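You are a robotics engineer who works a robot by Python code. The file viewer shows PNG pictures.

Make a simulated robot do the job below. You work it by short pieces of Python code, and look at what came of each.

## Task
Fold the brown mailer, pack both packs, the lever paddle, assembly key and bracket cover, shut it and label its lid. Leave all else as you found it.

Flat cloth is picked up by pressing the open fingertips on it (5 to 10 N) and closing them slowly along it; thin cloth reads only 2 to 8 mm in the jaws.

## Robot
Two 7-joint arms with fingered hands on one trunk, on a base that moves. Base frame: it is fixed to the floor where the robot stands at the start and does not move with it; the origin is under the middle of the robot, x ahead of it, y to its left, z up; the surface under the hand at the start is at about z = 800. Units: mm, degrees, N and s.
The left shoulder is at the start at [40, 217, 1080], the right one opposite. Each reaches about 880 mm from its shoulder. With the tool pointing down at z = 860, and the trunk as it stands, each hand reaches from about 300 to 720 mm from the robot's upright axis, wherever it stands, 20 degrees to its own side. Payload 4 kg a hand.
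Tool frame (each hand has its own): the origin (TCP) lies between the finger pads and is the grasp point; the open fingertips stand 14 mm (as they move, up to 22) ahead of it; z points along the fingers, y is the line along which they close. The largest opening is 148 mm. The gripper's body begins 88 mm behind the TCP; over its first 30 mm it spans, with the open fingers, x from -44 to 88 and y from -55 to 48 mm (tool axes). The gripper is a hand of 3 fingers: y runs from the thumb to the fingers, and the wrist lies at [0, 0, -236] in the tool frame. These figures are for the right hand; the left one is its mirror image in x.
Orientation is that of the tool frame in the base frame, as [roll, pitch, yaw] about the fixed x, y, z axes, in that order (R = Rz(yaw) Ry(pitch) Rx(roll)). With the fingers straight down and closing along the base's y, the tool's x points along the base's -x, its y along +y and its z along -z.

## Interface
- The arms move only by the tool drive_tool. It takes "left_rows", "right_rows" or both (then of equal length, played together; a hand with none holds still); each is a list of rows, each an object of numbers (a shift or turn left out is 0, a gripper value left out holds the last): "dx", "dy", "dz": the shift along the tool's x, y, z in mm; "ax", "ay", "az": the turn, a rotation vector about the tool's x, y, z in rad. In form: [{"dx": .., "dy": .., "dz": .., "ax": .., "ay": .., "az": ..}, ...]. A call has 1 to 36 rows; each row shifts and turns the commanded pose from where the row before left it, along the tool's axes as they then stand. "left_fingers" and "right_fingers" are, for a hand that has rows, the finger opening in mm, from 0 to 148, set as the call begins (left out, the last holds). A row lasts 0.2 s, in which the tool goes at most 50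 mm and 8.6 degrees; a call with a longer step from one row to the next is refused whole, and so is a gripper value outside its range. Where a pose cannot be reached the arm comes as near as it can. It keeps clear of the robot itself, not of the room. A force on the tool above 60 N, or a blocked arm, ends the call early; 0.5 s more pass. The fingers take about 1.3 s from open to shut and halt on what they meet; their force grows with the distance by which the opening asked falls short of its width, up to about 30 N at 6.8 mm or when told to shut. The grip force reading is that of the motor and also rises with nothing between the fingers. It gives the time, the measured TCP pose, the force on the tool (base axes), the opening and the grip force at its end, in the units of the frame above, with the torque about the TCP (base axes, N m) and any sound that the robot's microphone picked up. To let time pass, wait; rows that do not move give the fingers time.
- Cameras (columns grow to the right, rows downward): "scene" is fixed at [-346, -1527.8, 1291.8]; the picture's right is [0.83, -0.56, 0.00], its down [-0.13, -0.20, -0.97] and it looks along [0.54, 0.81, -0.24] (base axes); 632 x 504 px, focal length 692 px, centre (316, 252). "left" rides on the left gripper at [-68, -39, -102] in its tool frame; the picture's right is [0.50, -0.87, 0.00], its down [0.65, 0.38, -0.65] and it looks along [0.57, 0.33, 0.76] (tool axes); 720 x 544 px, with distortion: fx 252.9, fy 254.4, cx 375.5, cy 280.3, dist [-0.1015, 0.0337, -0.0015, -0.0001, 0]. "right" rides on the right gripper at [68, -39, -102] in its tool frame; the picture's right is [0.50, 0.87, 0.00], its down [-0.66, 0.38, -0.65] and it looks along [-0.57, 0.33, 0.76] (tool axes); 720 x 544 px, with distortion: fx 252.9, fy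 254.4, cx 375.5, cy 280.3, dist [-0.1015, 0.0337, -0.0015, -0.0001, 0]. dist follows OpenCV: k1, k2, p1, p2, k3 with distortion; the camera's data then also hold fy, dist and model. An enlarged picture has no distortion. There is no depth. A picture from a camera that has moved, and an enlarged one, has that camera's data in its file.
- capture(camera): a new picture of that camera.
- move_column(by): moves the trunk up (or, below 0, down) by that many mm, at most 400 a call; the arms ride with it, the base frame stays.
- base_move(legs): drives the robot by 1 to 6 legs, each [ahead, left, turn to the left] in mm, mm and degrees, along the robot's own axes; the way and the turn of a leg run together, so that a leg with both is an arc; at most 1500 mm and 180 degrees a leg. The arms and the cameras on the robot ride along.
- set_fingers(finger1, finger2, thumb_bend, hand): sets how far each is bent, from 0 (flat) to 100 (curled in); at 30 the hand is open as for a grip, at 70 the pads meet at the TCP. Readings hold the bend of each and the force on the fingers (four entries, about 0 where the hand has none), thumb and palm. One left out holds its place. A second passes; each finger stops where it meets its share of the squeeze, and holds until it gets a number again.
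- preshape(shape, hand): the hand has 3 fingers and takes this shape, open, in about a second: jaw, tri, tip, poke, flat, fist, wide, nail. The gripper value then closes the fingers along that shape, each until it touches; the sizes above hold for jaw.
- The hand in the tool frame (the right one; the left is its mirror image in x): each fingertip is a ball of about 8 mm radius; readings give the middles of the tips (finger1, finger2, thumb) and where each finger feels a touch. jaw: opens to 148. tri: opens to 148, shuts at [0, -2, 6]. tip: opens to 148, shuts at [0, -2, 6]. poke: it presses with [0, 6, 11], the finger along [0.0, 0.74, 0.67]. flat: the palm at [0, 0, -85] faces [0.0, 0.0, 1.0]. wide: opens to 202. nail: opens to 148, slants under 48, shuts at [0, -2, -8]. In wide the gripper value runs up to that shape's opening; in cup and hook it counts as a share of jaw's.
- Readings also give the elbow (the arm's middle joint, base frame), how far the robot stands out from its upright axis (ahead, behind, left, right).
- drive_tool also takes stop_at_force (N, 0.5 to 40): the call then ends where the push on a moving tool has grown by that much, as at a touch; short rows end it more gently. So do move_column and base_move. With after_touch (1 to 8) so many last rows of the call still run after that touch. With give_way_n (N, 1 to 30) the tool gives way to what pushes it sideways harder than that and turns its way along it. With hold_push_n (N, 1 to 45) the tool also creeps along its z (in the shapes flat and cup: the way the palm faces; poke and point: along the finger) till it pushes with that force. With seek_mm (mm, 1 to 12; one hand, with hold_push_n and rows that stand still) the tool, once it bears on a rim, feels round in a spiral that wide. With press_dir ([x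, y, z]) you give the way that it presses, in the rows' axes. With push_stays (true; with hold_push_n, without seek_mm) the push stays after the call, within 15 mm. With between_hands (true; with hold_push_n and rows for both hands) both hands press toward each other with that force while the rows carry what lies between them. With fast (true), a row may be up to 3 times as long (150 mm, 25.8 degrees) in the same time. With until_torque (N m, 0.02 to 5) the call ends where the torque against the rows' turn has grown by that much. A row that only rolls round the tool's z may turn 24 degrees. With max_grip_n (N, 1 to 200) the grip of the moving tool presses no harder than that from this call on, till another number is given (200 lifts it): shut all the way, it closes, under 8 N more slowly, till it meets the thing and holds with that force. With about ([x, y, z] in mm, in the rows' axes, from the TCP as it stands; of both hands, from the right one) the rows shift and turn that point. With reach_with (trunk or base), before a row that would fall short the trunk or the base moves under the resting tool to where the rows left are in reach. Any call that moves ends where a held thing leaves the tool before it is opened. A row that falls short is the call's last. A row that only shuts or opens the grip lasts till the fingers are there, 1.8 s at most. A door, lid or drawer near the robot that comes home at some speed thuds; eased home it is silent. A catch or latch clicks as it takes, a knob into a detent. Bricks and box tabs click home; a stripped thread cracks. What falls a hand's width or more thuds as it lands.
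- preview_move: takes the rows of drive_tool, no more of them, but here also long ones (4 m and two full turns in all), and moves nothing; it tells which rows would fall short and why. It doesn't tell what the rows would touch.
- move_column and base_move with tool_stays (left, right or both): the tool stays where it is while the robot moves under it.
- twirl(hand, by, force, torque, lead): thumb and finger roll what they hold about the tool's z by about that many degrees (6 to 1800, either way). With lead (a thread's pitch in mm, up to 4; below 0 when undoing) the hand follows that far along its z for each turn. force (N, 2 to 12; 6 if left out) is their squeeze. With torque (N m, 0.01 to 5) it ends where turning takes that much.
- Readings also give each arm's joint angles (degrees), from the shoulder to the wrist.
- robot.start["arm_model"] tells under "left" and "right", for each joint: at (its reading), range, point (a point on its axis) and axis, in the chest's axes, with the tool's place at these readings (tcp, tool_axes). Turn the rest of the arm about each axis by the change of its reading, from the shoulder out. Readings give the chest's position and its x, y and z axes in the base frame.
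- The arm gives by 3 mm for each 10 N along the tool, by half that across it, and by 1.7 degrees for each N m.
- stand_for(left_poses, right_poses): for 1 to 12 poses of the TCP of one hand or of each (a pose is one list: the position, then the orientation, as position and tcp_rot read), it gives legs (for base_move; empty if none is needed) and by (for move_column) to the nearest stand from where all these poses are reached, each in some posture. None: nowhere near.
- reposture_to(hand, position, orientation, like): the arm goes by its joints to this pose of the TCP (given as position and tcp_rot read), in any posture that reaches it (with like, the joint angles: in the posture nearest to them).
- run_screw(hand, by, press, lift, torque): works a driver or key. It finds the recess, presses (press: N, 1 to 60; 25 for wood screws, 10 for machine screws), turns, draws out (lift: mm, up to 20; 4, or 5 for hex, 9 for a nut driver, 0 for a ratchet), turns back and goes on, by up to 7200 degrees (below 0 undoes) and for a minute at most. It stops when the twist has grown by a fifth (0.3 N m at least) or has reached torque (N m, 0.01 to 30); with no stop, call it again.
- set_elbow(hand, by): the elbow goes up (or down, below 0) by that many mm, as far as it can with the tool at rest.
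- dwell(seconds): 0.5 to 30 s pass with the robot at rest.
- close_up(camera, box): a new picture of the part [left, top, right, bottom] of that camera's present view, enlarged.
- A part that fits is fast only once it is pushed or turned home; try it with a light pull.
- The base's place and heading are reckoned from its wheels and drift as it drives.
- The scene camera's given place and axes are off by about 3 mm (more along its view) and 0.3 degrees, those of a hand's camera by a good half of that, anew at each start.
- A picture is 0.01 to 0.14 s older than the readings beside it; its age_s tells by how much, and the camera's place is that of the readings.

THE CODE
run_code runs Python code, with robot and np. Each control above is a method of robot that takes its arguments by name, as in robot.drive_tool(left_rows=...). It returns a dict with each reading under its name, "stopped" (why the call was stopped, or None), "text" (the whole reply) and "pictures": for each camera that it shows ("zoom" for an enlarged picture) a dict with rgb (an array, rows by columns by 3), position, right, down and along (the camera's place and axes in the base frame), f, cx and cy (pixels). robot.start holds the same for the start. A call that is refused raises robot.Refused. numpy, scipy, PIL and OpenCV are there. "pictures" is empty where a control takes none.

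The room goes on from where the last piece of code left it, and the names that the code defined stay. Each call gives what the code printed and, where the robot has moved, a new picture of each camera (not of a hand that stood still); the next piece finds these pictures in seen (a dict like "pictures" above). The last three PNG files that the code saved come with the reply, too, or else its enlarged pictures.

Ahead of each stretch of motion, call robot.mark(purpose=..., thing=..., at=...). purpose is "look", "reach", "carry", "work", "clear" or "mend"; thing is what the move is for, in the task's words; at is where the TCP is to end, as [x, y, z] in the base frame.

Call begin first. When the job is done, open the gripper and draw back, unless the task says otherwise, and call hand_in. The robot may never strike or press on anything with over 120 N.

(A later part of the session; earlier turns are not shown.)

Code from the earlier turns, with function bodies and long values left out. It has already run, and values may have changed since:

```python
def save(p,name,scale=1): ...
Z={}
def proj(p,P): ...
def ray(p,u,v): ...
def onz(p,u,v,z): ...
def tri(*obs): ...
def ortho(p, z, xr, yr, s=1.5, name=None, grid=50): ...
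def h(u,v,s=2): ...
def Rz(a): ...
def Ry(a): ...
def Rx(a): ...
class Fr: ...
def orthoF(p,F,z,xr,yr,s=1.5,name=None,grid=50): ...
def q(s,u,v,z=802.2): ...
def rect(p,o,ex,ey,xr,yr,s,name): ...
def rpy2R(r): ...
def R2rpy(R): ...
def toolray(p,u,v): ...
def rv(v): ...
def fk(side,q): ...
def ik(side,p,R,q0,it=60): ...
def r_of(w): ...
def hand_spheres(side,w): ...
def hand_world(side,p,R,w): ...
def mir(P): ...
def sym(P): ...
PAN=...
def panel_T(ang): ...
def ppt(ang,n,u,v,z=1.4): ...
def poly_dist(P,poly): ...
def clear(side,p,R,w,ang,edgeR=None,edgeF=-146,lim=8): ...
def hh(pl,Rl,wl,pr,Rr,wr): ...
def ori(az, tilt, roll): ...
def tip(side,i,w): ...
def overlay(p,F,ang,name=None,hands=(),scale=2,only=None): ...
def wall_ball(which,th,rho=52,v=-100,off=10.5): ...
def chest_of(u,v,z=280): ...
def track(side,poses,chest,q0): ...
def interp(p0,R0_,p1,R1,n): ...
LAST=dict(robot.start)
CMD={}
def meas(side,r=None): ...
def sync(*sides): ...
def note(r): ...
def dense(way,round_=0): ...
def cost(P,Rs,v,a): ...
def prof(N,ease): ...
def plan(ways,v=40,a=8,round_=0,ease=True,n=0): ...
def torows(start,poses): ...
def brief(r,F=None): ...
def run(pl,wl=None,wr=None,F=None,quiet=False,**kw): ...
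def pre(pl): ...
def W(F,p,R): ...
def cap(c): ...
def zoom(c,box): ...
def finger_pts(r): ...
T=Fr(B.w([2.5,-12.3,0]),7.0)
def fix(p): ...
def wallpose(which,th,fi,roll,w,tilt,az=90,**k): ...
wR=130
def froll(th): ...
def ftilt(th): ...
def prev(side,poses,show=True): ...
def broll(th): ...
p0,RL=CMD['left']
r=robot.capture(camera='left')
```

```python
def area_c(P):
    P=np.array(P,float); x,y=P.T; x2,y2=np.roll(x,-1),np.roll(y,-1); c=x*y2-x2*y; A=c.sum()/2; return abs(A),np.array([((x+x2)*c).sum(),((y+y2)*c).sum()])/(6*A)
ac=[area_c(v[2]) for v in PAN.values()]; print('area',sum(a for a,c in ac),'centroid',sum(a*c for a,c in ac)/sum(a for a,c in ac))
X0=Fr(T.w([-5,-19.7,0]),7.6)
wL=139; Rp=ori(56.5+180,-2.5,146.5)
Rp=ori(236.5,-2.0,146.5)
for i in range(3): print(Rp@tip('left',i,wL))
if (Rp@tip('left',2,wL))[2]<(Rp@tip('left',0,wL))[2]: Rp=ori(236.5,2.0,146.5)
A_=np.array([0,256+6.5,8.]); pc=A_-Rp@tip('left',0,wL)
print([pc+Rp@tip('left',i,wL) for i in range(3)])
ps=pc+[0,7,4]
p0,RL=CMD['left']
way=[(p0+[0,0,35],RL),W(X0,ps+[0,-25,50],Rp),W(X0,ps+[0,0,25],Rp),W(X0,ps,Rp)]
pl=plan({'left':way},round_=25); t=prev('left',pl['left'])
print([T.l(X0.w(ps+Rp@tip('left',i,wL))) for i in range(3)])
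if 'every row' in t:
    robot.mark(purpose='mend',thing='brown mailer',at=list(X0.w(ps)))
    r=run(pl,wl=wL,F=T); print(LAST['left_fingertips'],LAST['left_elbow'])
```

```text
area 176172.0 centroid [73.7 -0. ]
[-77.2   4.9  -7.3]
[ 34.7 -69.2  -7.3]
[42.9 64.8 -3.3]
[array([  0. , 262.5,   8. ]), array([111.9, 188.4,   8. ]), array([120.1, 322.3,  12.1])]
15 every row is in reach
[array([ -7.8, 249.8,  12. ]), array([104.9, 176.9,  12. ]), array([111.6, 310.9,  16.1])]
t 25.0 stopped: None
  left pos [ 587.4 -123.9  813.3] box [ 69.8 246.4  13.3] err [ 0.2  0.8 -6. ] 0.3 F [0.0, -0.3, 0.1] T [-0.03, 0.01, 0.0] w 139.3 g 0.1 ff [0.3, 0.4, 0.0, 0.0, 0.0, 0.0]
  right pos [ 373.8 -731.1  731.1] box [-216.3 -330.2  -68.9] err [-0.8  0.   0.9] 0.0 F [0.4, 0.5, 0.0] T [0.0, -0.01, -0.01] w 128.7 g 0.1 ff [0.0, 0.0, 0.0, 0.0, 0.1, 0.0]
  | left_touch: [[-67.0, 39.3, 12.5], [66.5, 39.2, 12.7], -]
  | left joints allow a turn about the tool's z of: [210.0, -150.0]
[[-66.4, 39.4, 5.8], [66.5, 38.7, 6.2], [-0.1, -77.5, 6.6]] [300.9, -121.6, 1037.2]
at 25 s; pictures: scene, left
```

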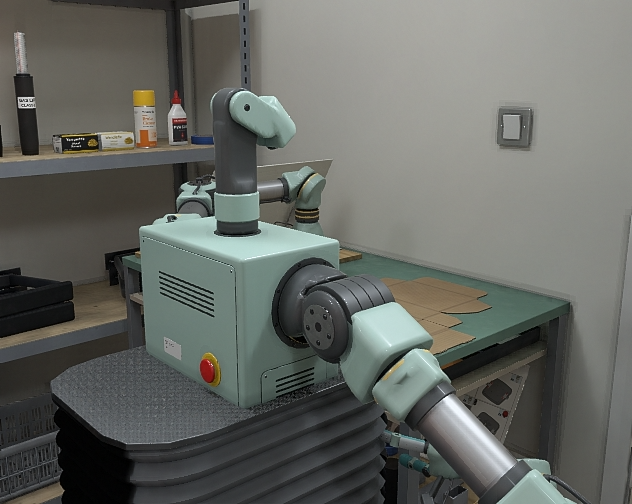

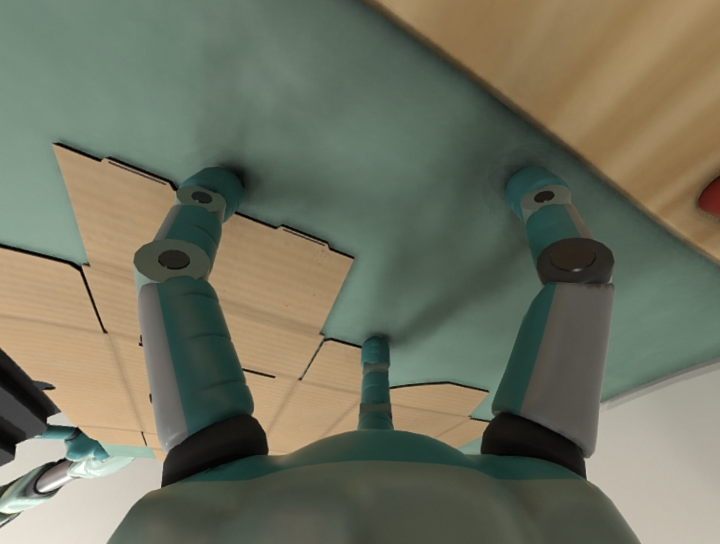

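```python
sync('left'); p0,RL=CMD['left']
pl=plan({'left':[(p0+T.R@np.array([-20,-186,0]),RL)]},v=15)
pl['left']=[CMD['left']]*2+pl['left']
robot.mark(purpose='carry',thing='brown mailer',at=list(pl['left'][-1][0]))
r=run(pl,F=T,hold_push_n=3)
Z['c1']=zoom('left',[0,100,560,520]); orthoF(Z['c1'],T,2.8,(-200,300),(-420,120),2.2,'a.png')
Z['c2']=fix(zoom('scene',[370,250,620,420])); overlay(Z['c2'],Fr(T.w([-25,-199,0]),7.6),{},'b.png')
```

```text
t 29.0 stopped: None
  left pos [ 590.2 -311.1  813.9] box [49.7 60.3 13.9] err [-0.  -0.1  0.6] 0.2 F [0.2, 1.4, 5.0] T [-0.11, 0.23, -0.05] w 138.8 g 0.0 ff [2.8, 1.4, 0.0, 0.0, 0.0, 0.0]
  right pos [ 374.  -731.4  731. ] box [-216.1 -330.5  -69. ] err [-0.6 -0.3  0.8] 0.0 F [0.1, 1.0, -0.3] T [-0.03, -0.05, 0.0] w 128.7 g 0.0 ff [0.0, 0.1, 0.0, 0.0, 0.0, 0.0]
  | left_touch: [[-69.0, 43.8, 13.5], [68.7, 44.2, 12.9], -]
  | left joints allow a turn about the tool's z of: [240.0, -130.0]
at 29 s; pictures: scene, left, a.png, b.png
```

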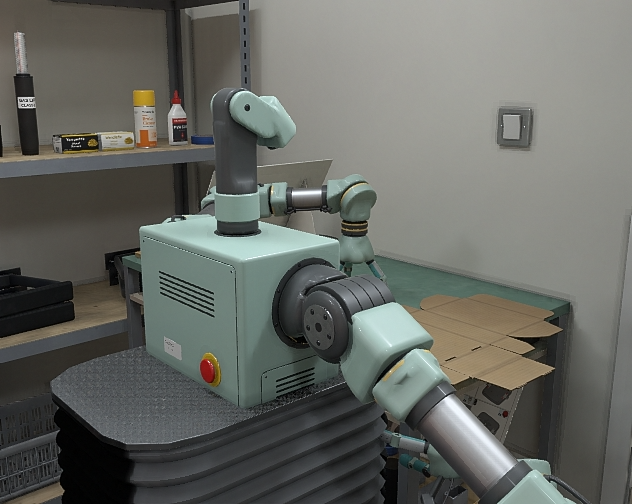

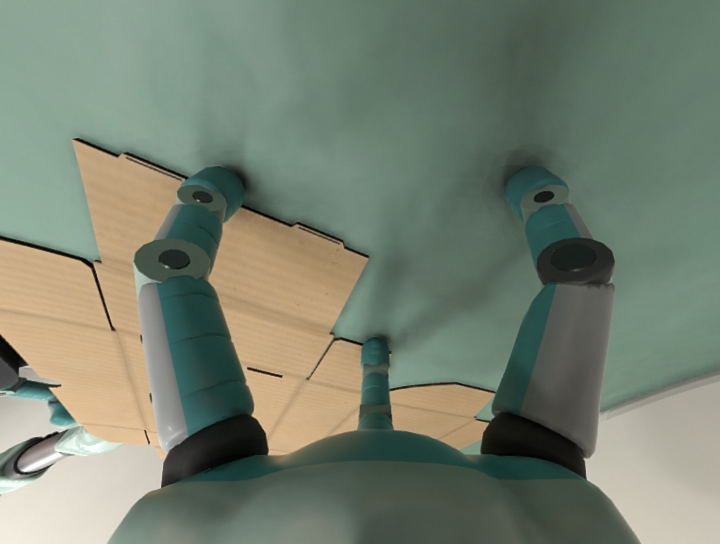

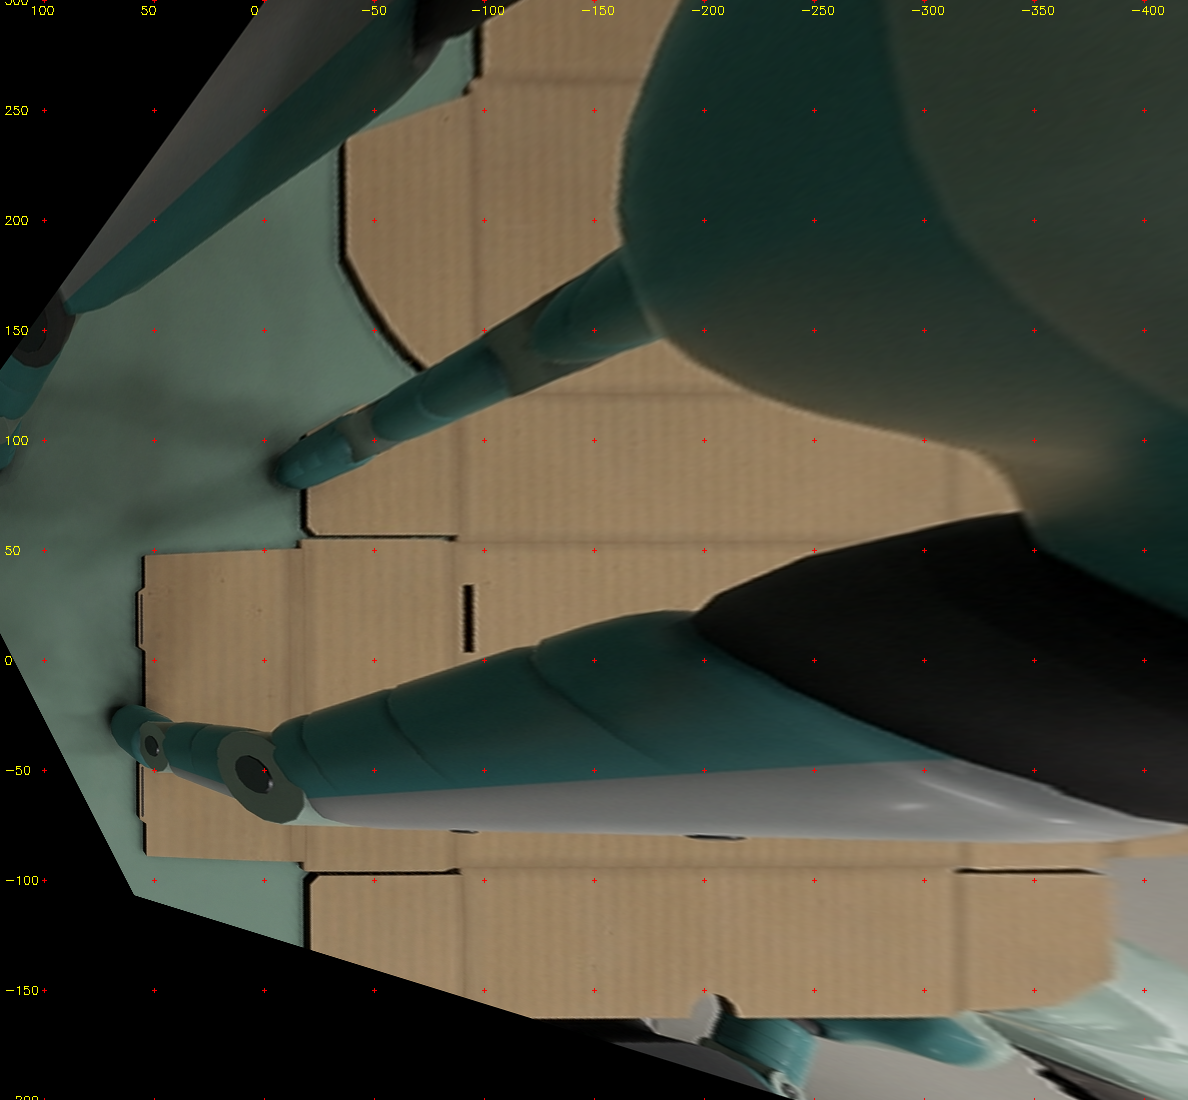

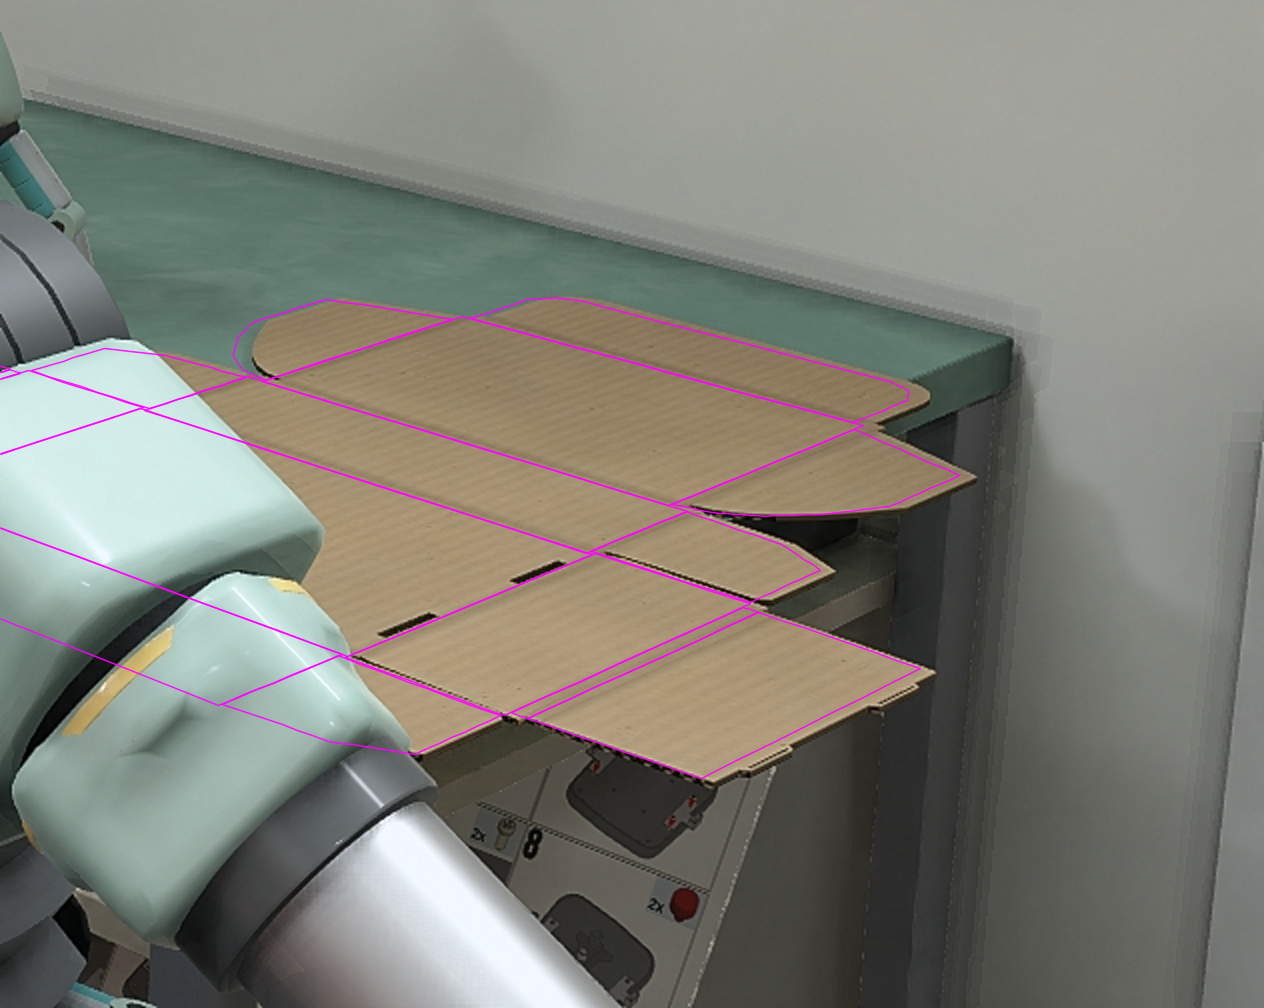

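```python
X=Fr(T.w([-20.5,-202.3,0]),7.3); ER=-81; EF=-118
sync(); p0,RL=CMD['left']
RH=ori(0,0,150)
wayL=[(p0+[0,0,30],RL),W(X,[8,50,50],RH),W(X,[8,10,25],RH)]
def fpose(th,**k): return wallpose('front',th,1,froll(th),wR,ftilt(th),v=-101,**k)
wayR=[W(X,*fpose(-9))]
pl=plan({'left':wayL,'right':wayR},round_=25,n=12); t=prev('left',pl['left']); t2=prev('right',pl['right']+[W(X,*fpose(th)) for th in range(0,131,10)])
for th in (-9,0,10,30): print(clear('right',*fpose(th),wR,{'front':max(th,0)},edgeR=ER,edgeF=EF,lim=15))
if 'every row' in t and 'every row' in t2:
    robot.mark(purpose='reach',thing='brown mailer',at=list(X.w([8,10,17])))
    r=run(pl,wl=3,F=X); sync()
    r=note(robot.drive_tool(left_rows=[{}]*5,hold_push_n=18,push_stays=True)); sync('left'); brief(r,X)
    Z['d1']=zoom('left',[0,0,720,460]); orthoF(Z['d1'],X,2.8,(-160,200),(-280,140),2.5,'a.png')
```

```text
12 every row is in reach
26 every row is in reach
{'front': (8.8, 'f2d'), 'feR': (7.9, 'f2p'), 'table': (12.8, 'f2d')}
{'front': (0.8, 'f2d'), 'feR': (-0.1, 'f2p'), 'table': (13.5, 'f2d')}
{'front': (0.9, 'f2d'), 'feR': (0.1, 'f2p'), 'table': (13.9, 'f2d')}
{'front': (0.9, 'f2d'), 'feR': (0.5, 'f2p')}
t 32.8 stopped: None
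  left pos [ 560.  -569.4  824.5] box [ 8.8  9.8 24.5] err [ 0.8 -0.  -0.5] 0.7 F [0.5, -0.1, -1.1] T [-0.02, 0.02, 0.02] w 39.8 g 0.0 ff [0.1, 0.0, 0.0, 0.0, 0.1, 0.0]
  right pos [ 394.  -708.9  730.6] box [-173.6 -107.4  -69.4] err [ 1.8 -0.2 -0.7] 0.2 F [-0.3, -0.5, 0.3] T [-0.01, -0.02, 0.0] w 128.7 g 0.1 ff [0.0, 0.0, 0.0, 0.0, 0.1, 0.1]
  | left joints allow a turn about the tool's z of: [280.0, -90.0]
  | right joints allow a turn about the tool's z of: [60.0, -10.0]
t 34.5 stopped: None
  left pos [ 560.8 -569.9  814.7] box [ 9.5  9.2 14.7] err [0. 0. 0.] 0.0 F [2.4, 0.1, 13.8] T [0.03, -0.02, 0.01] w 6.6 g 13.1 ff [0.0, 0.0, 0.0, 0.0, 0.0, 0.1]
  right pos [ 394.  -708.5  730.7] box [-173.5 -107.   -69.3] err [0.  0.4 0.1] 0.0 F [0.9, 0.2, -0.1] T [-0.02, 0.01, 0.03] w 128.7 g 0.1 ff [0.0, 0.0, 0.0, 0.1, 0.0, 0.1]
  | left joints allow a turn about the tool's z of: [280.0, -90.0]
at 35 s; pictures: scene, right, left, a.png
```

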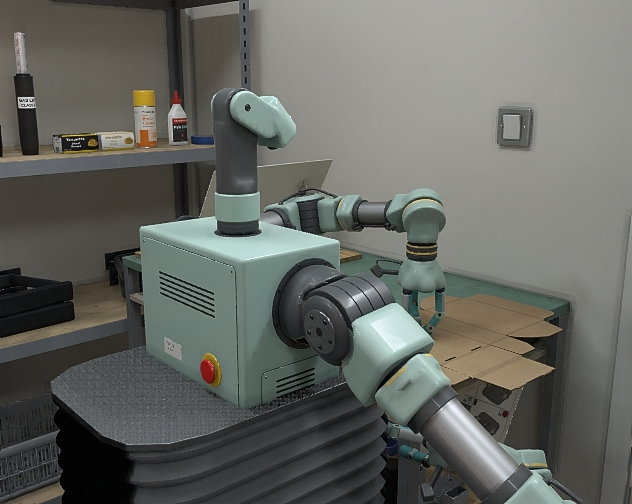

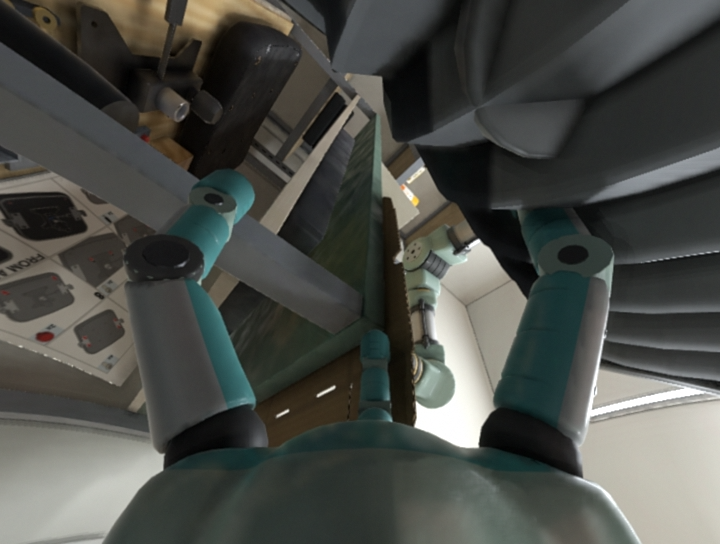

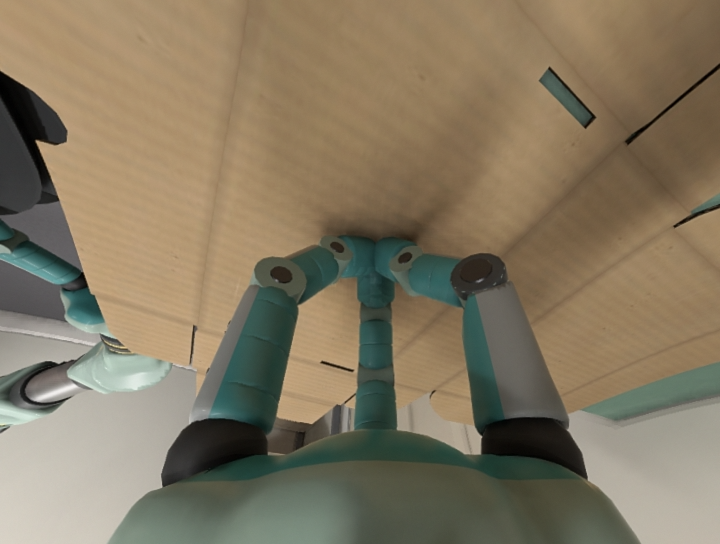

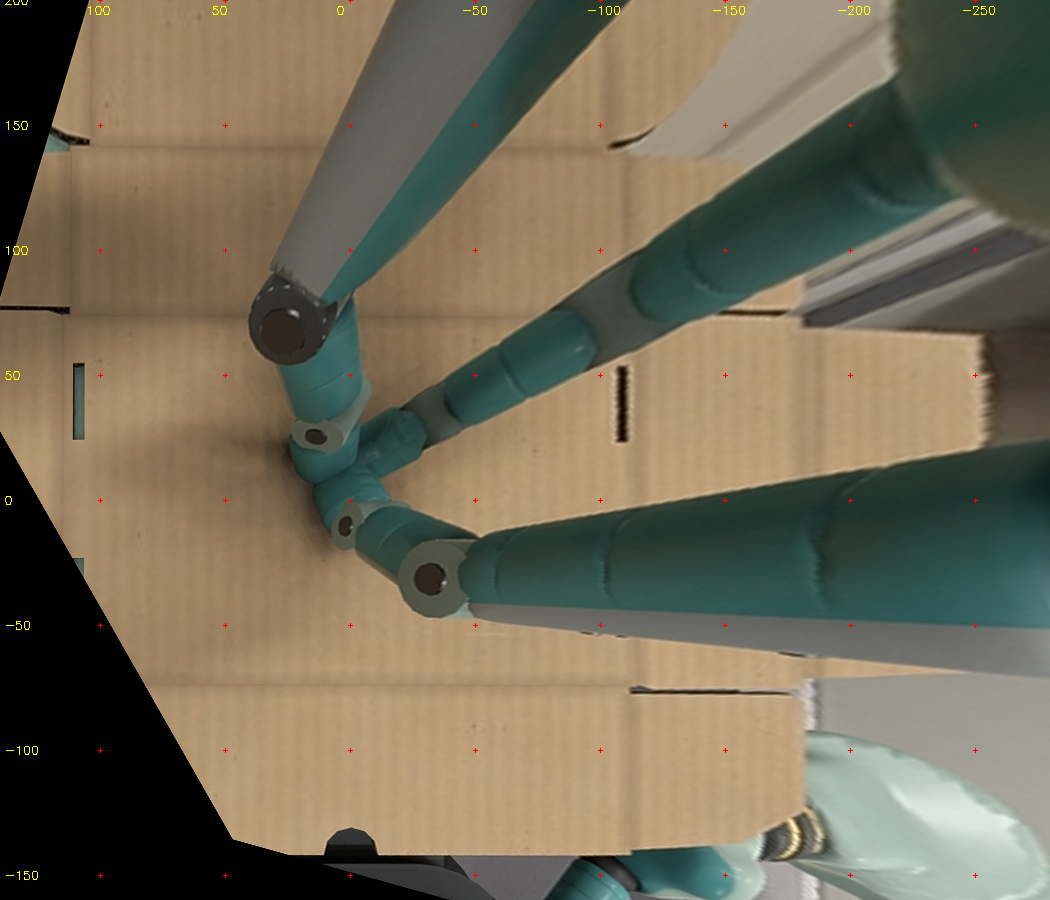

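```python
print(LAST['left_fingertips'])
pl=plan({'right':[W(X,*fpose(th)) for th in range(-5,76,5)]},v=9); pl['right']+= [pl['right'][-1]]*2
robot.mark(purpose='work',thing='brown mailer',at=list(pl['right'][-1][0]))
r=run(pl,F=X); print(LAST['left_fingertips'])
overlay(cap('left'),X,{'front':75},'a.png',scale=1.7); overlay(fix(zoom('scene',[350,230,600,420])),X,{'front':75},'b.png')
```

```text
[[-5.4, 2.8, 3.2], [6.0, 3.1, 3.3], [0.4, -6.6, 3.6]]
t 38.1 stopped: None
  left pos [ 560.9 -570.   814.9] box [ 9.6  9.1 14.9] err [ 0.1 -0.1  0.2] 0.1 F [2.5, -0.2, 16.5] T [0.03, -0.06, -0.02] w 6.4 g 14.7 ff [0.0, 0.0, 0.1, 0.0, 0.1, 0.0]
  right pos [ 399.1 -713.8  828.7] box [-169.1 -112.9   28.7] err [-2.8 -1.   2.9] 0.5 F [-3.2, -1.9, 0.2] T [0.01, -0.12, -0.13] w 130.7 g 0.1 ff [0.0, 3.7, 0.0, 0.0, 0.0, 0.1]
  | right_touch: [-, [-73.6, 42.8, -14.3], -]
  | right joints allow a turn about the tool's z of: [130.0, -290.0]
[[-4.8, 3.1, 4.3], [6.0, 1.6, 4.9], [0.4, -6.6, 3.6]]
at 38 s; pictures: scene, right, a.png, b.png
```

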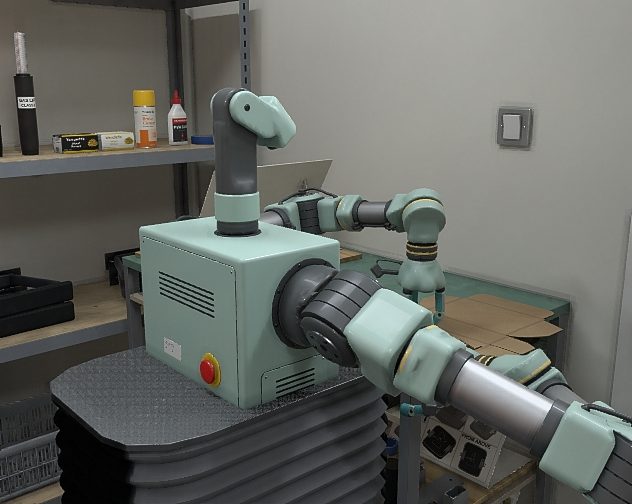

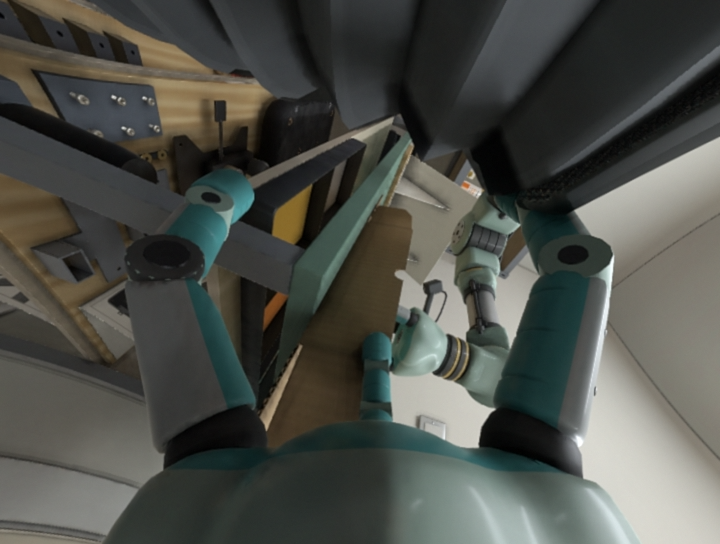

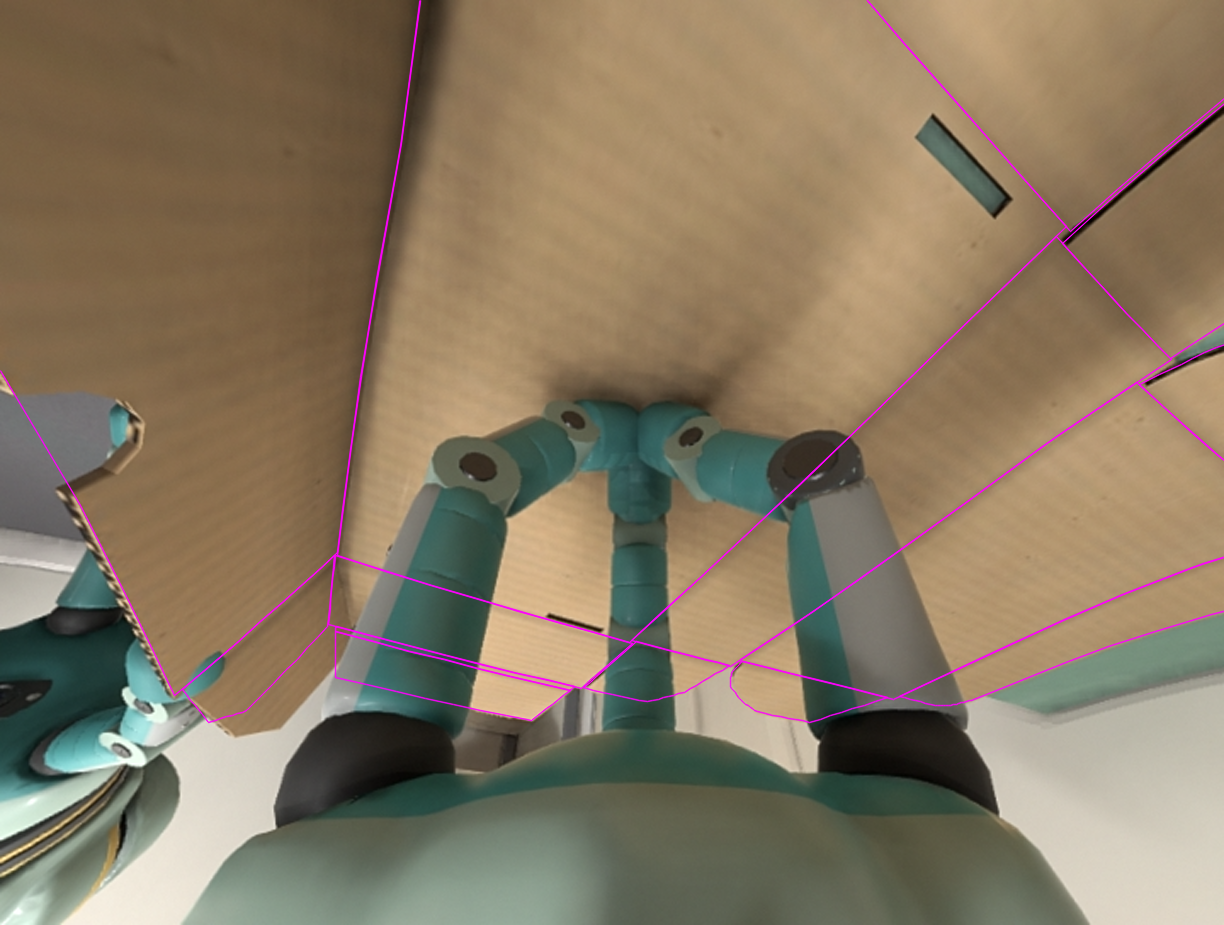

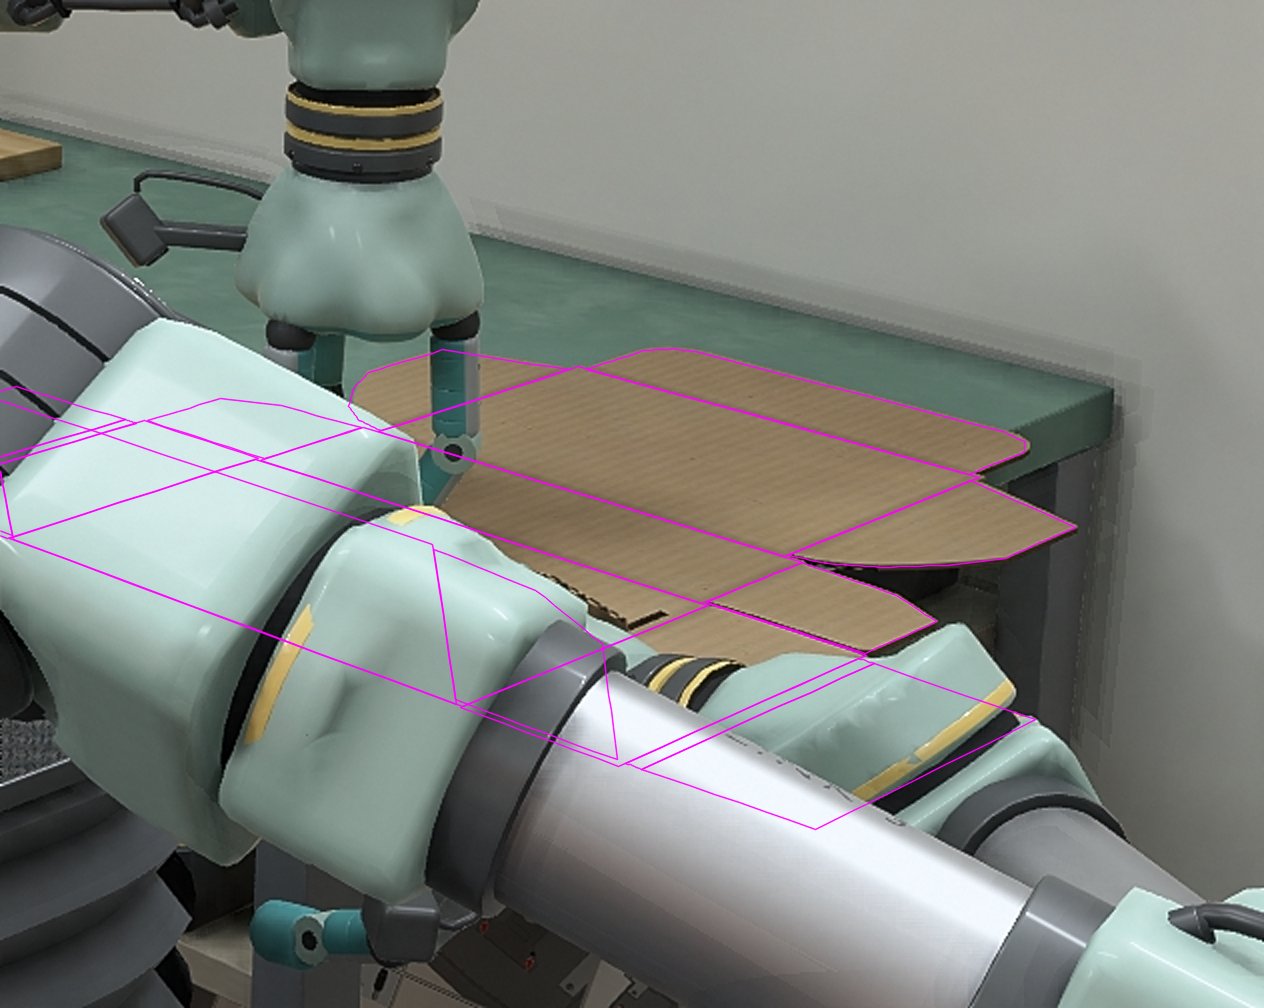

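```python
z1=zoom('left',[50,340,230,470]); overlay(z1,X,{'front':75,'feR':25},'a.png',scale=1.7,only=['front','feR'])
z2=zoom('right',[250,180,450,450]); overlay(z2,X,{'front':75,'feR':25},'b.png',scale=1.7,only=['front','feR'])
z3=zoom('left',[300,200,450,320]); save(z3,'c.png',1.5)
p,R=meas('right'); print(X.l(p+R@np.array(LAST['right_fingertips'][1])),X.l(p+R@np.array([-73.6,42.8,-14.3])),LAST['right_fingertips'])
```

```text
[ -99.1 -101.8   53.4] [ -89.4 -120.8   60.9] [[63.2, 35.4, 6.0], [-64.6, 37.9, 5.8], [0.2, -73.1, 5.8]]
at 38 s; pictures: a.png, b.png, c.png
```

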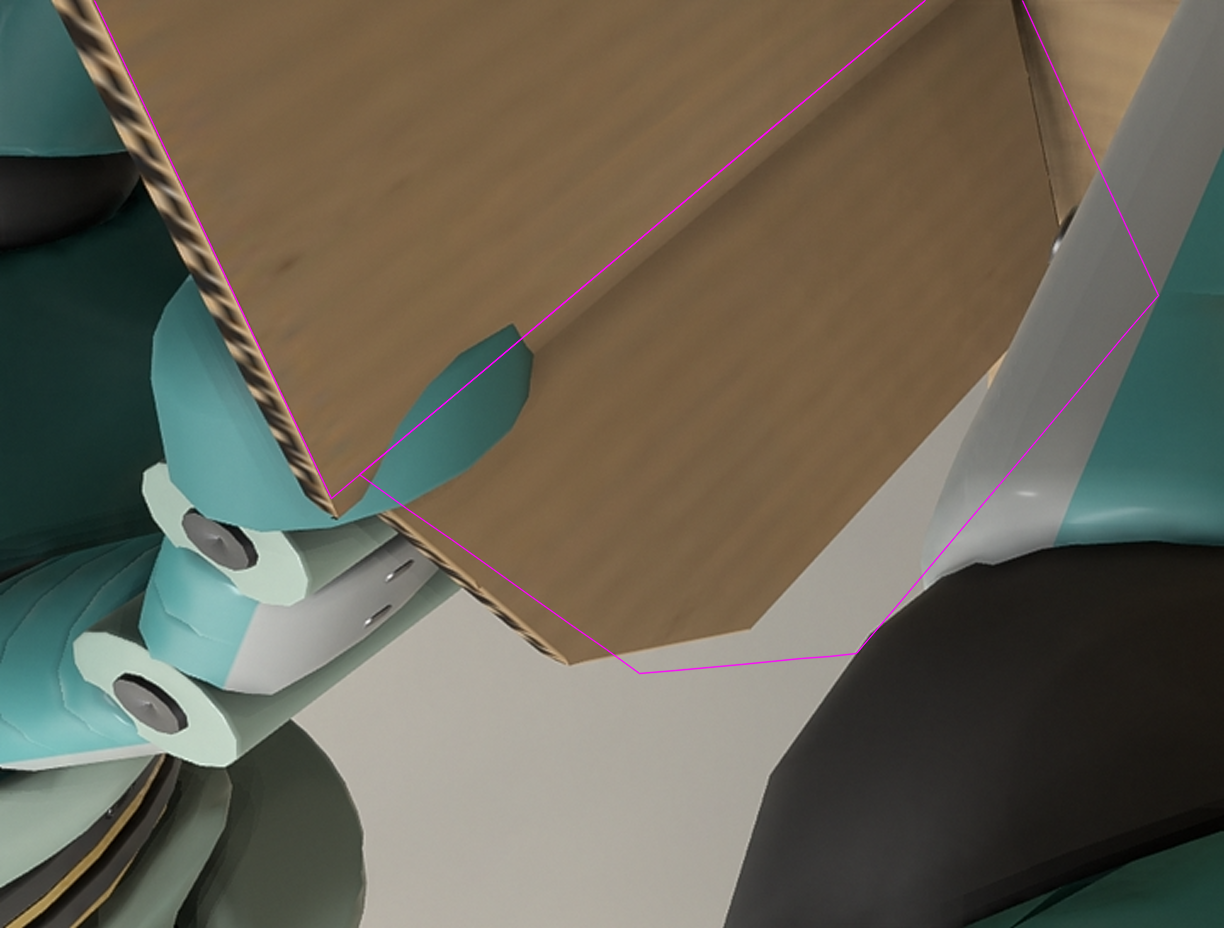

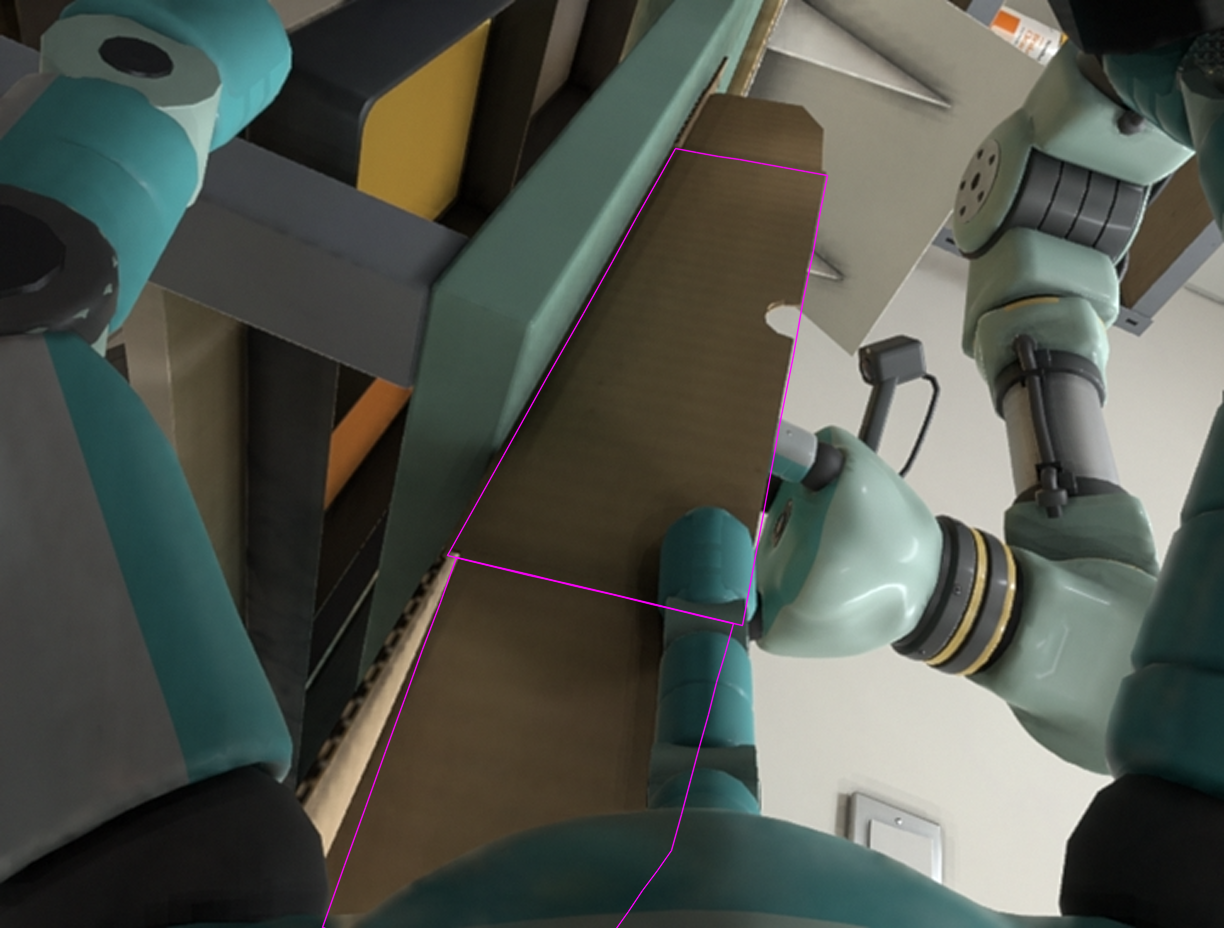

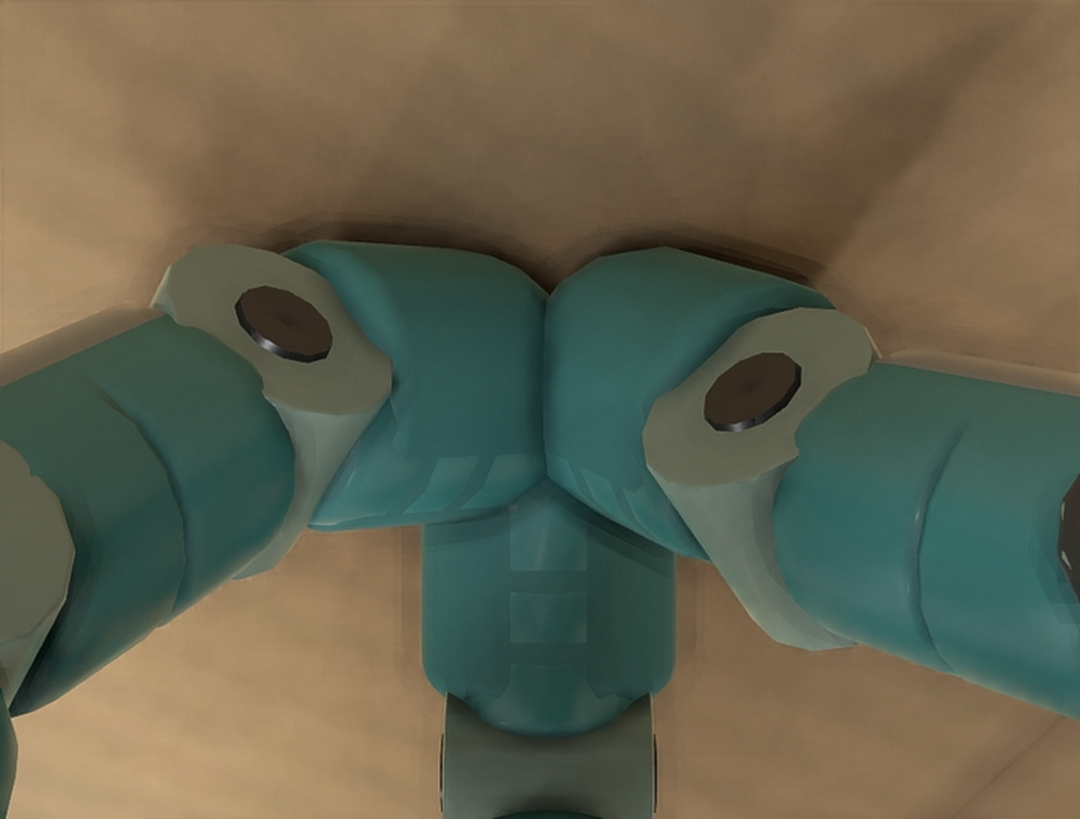

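```python
def fpose2(th): return wallpose('front',th,1,froll(th),wR,ftilt(th),v=np.interp(th,[75,100],[-101,-92]),rho=np.interp(th,[75,100],[52,50]))
pl=plan({'right':[W(X,*fpose2(th)) for th in range(80,123,3)]},v=9); pl['right']+= [pl['right'][-1]]*2
robot.mark(purpose='work',thing='brown mailer',at=list(pl['right'][-1][0]))
r=run(pl,F=X)
overlay(cap('left'),X,{'front':118},'a.png',scale=1.7); overlay(cap('right'),X,{'front':118},'b.png',scale=1.7)
```

```text
t 40.5 stopped: None
  left pos [ 560.9 -569.9  814.9] box [ 9.6  9.2 14.9] err [0.1 0.  0.2] 0.2 F [2.6, -0.6, 18.5] T [0.03, -0.03, -0.02] w 6.5 g 15.1 ff [0.1, 0.1, 0.1, 0.0, 0.1, 0.0]
  right pos [ 432.7 -696.8  847.6] box [-133.6 -100.3   47.6] err [-4.4 -0.8  1.5] 0.3 F [-3.9, -0.7, 0.1] T [-0.02, -0.03, 0.01] w 129.4 g 0.0 ff [0.1, 4.1, 0.0, 0.1, 0.0, 0.0]
  | right_touch: [-, [-70.7, 35.9, 6.5], -]
  | right joints allow a turn about the tool's z of: [20.0, -320.0]
at 41 s; pictures: scene, right, a.png, b.png
```

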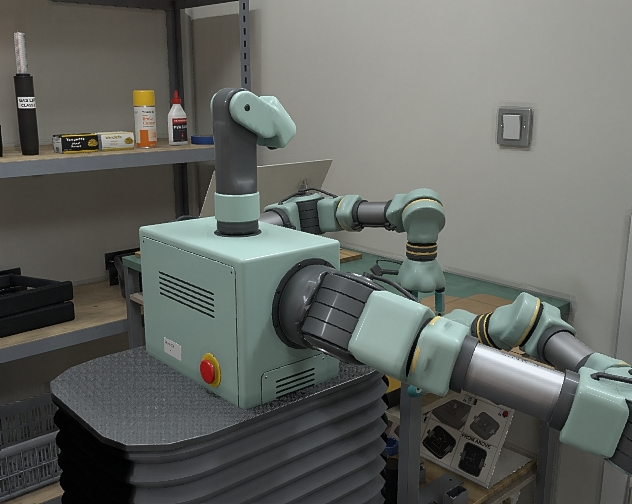

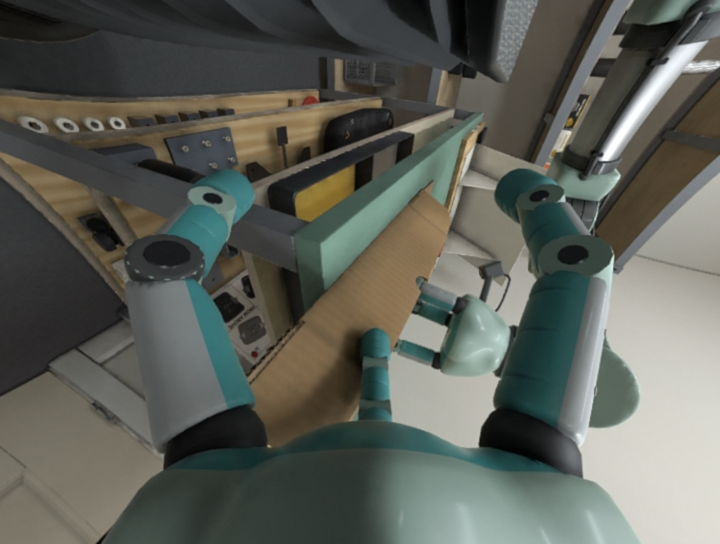

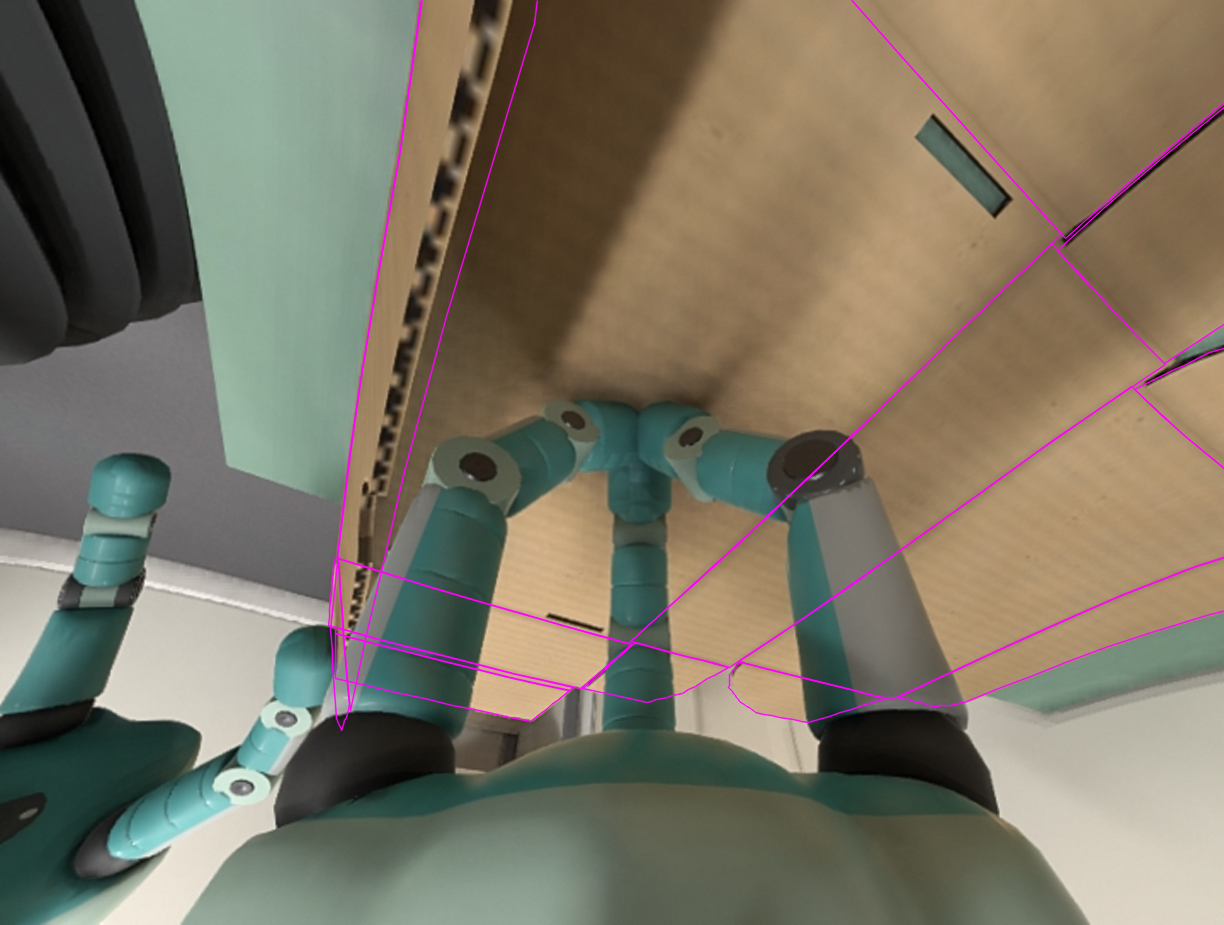

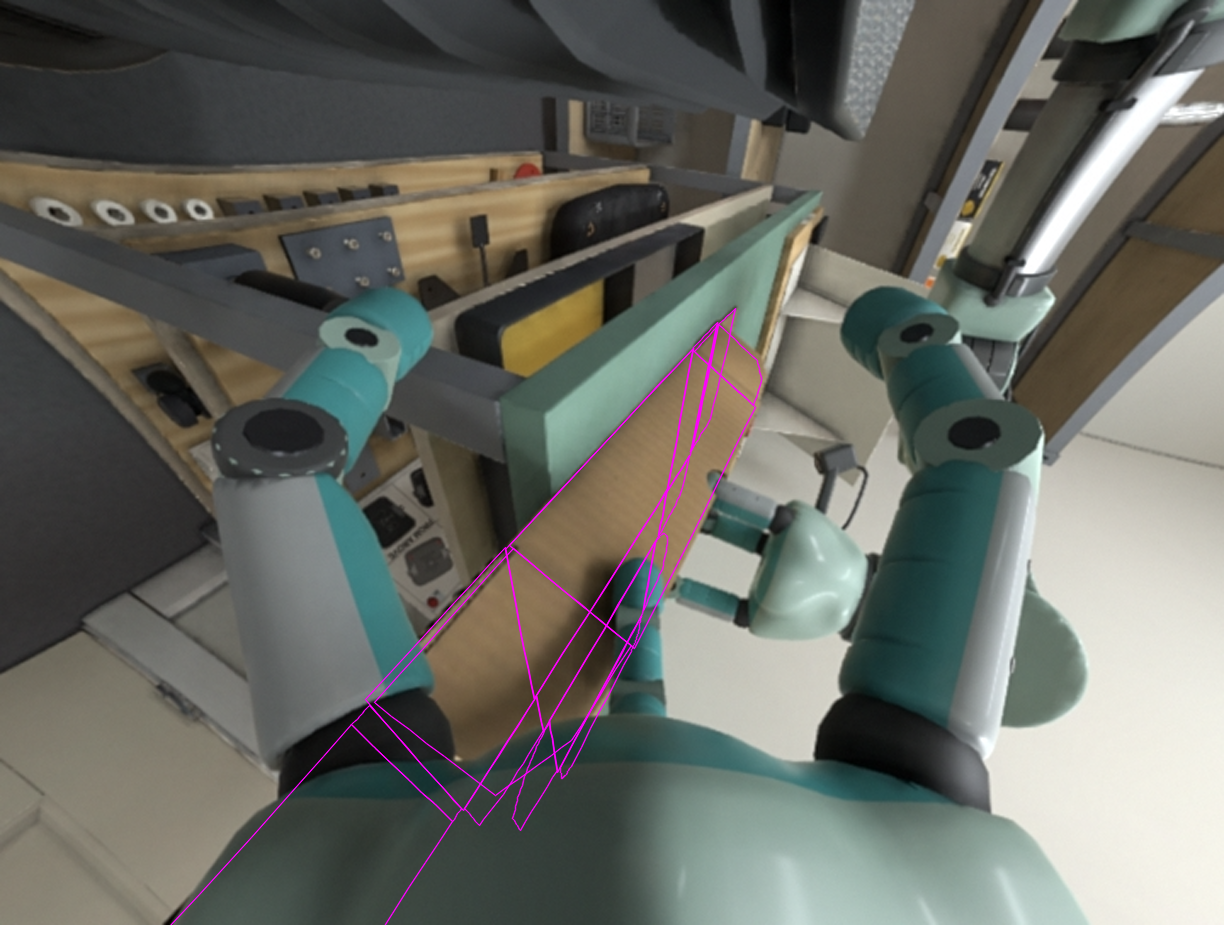

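```python
p,R=wallpose('front',74,1,-25,wR,62,v=-104,rho=48)
pl=plan({'right':[W(X,p,R)]},v=12)
print(clear('right',p,R,wR,{'front':85,'feR':5},edgeR=ER,edgeF=EF,lim=15)); t=prev('right',pl['right'])
robot.mark(purpose='work',thing='brown mailer',at=list(pl['right'][-1][0]))
if 'every row' in t: r=run(pl,F=X)
PL=cap('left'); overlay(PL,X,{'front':90},'a.png',scale=1.7); overlay(cap('right'),X,{'front':90},'b.png',scale=1.7,only=['front','feR','feL'])
```

```text
{'front': (9.6, 'f2d'), 'feR': (9.4, 'f2d')}
6 every row is in reach
t 43.0 stopped: None
  left pos [ 560.9 -569.9  814.9] box [ 9.6  9.2 14.9] err [0.1 0.  0.2] 0.2 F [3.2, -0.6, 19.2] T [0.03, -0.05, 0.01] w 6.5 g 14.4 ff [0.1, 0.0, 0.1, 0.1, 0.0, 0.0]
  right pos [ 398.4 -714.   840.9] box [-169.8 -113.    40.9] err [ 0.3 -0.7 -0.9] 0.2 F [-1.6, -1.2, 0.7] T [-0.01, -0.01, -0.07] w 130.3 g 0.0 ff [0.0, 1.6, 0.0, 0.0, 0.0, 0.0]
  | right_touch: [-, [-70.4, 42.5, -15.9], -]
  | right joints allow a turn about the tool's z of: [10.0, -330.0]
at 43 s; pictures: scene, right, a.png, b.png
```

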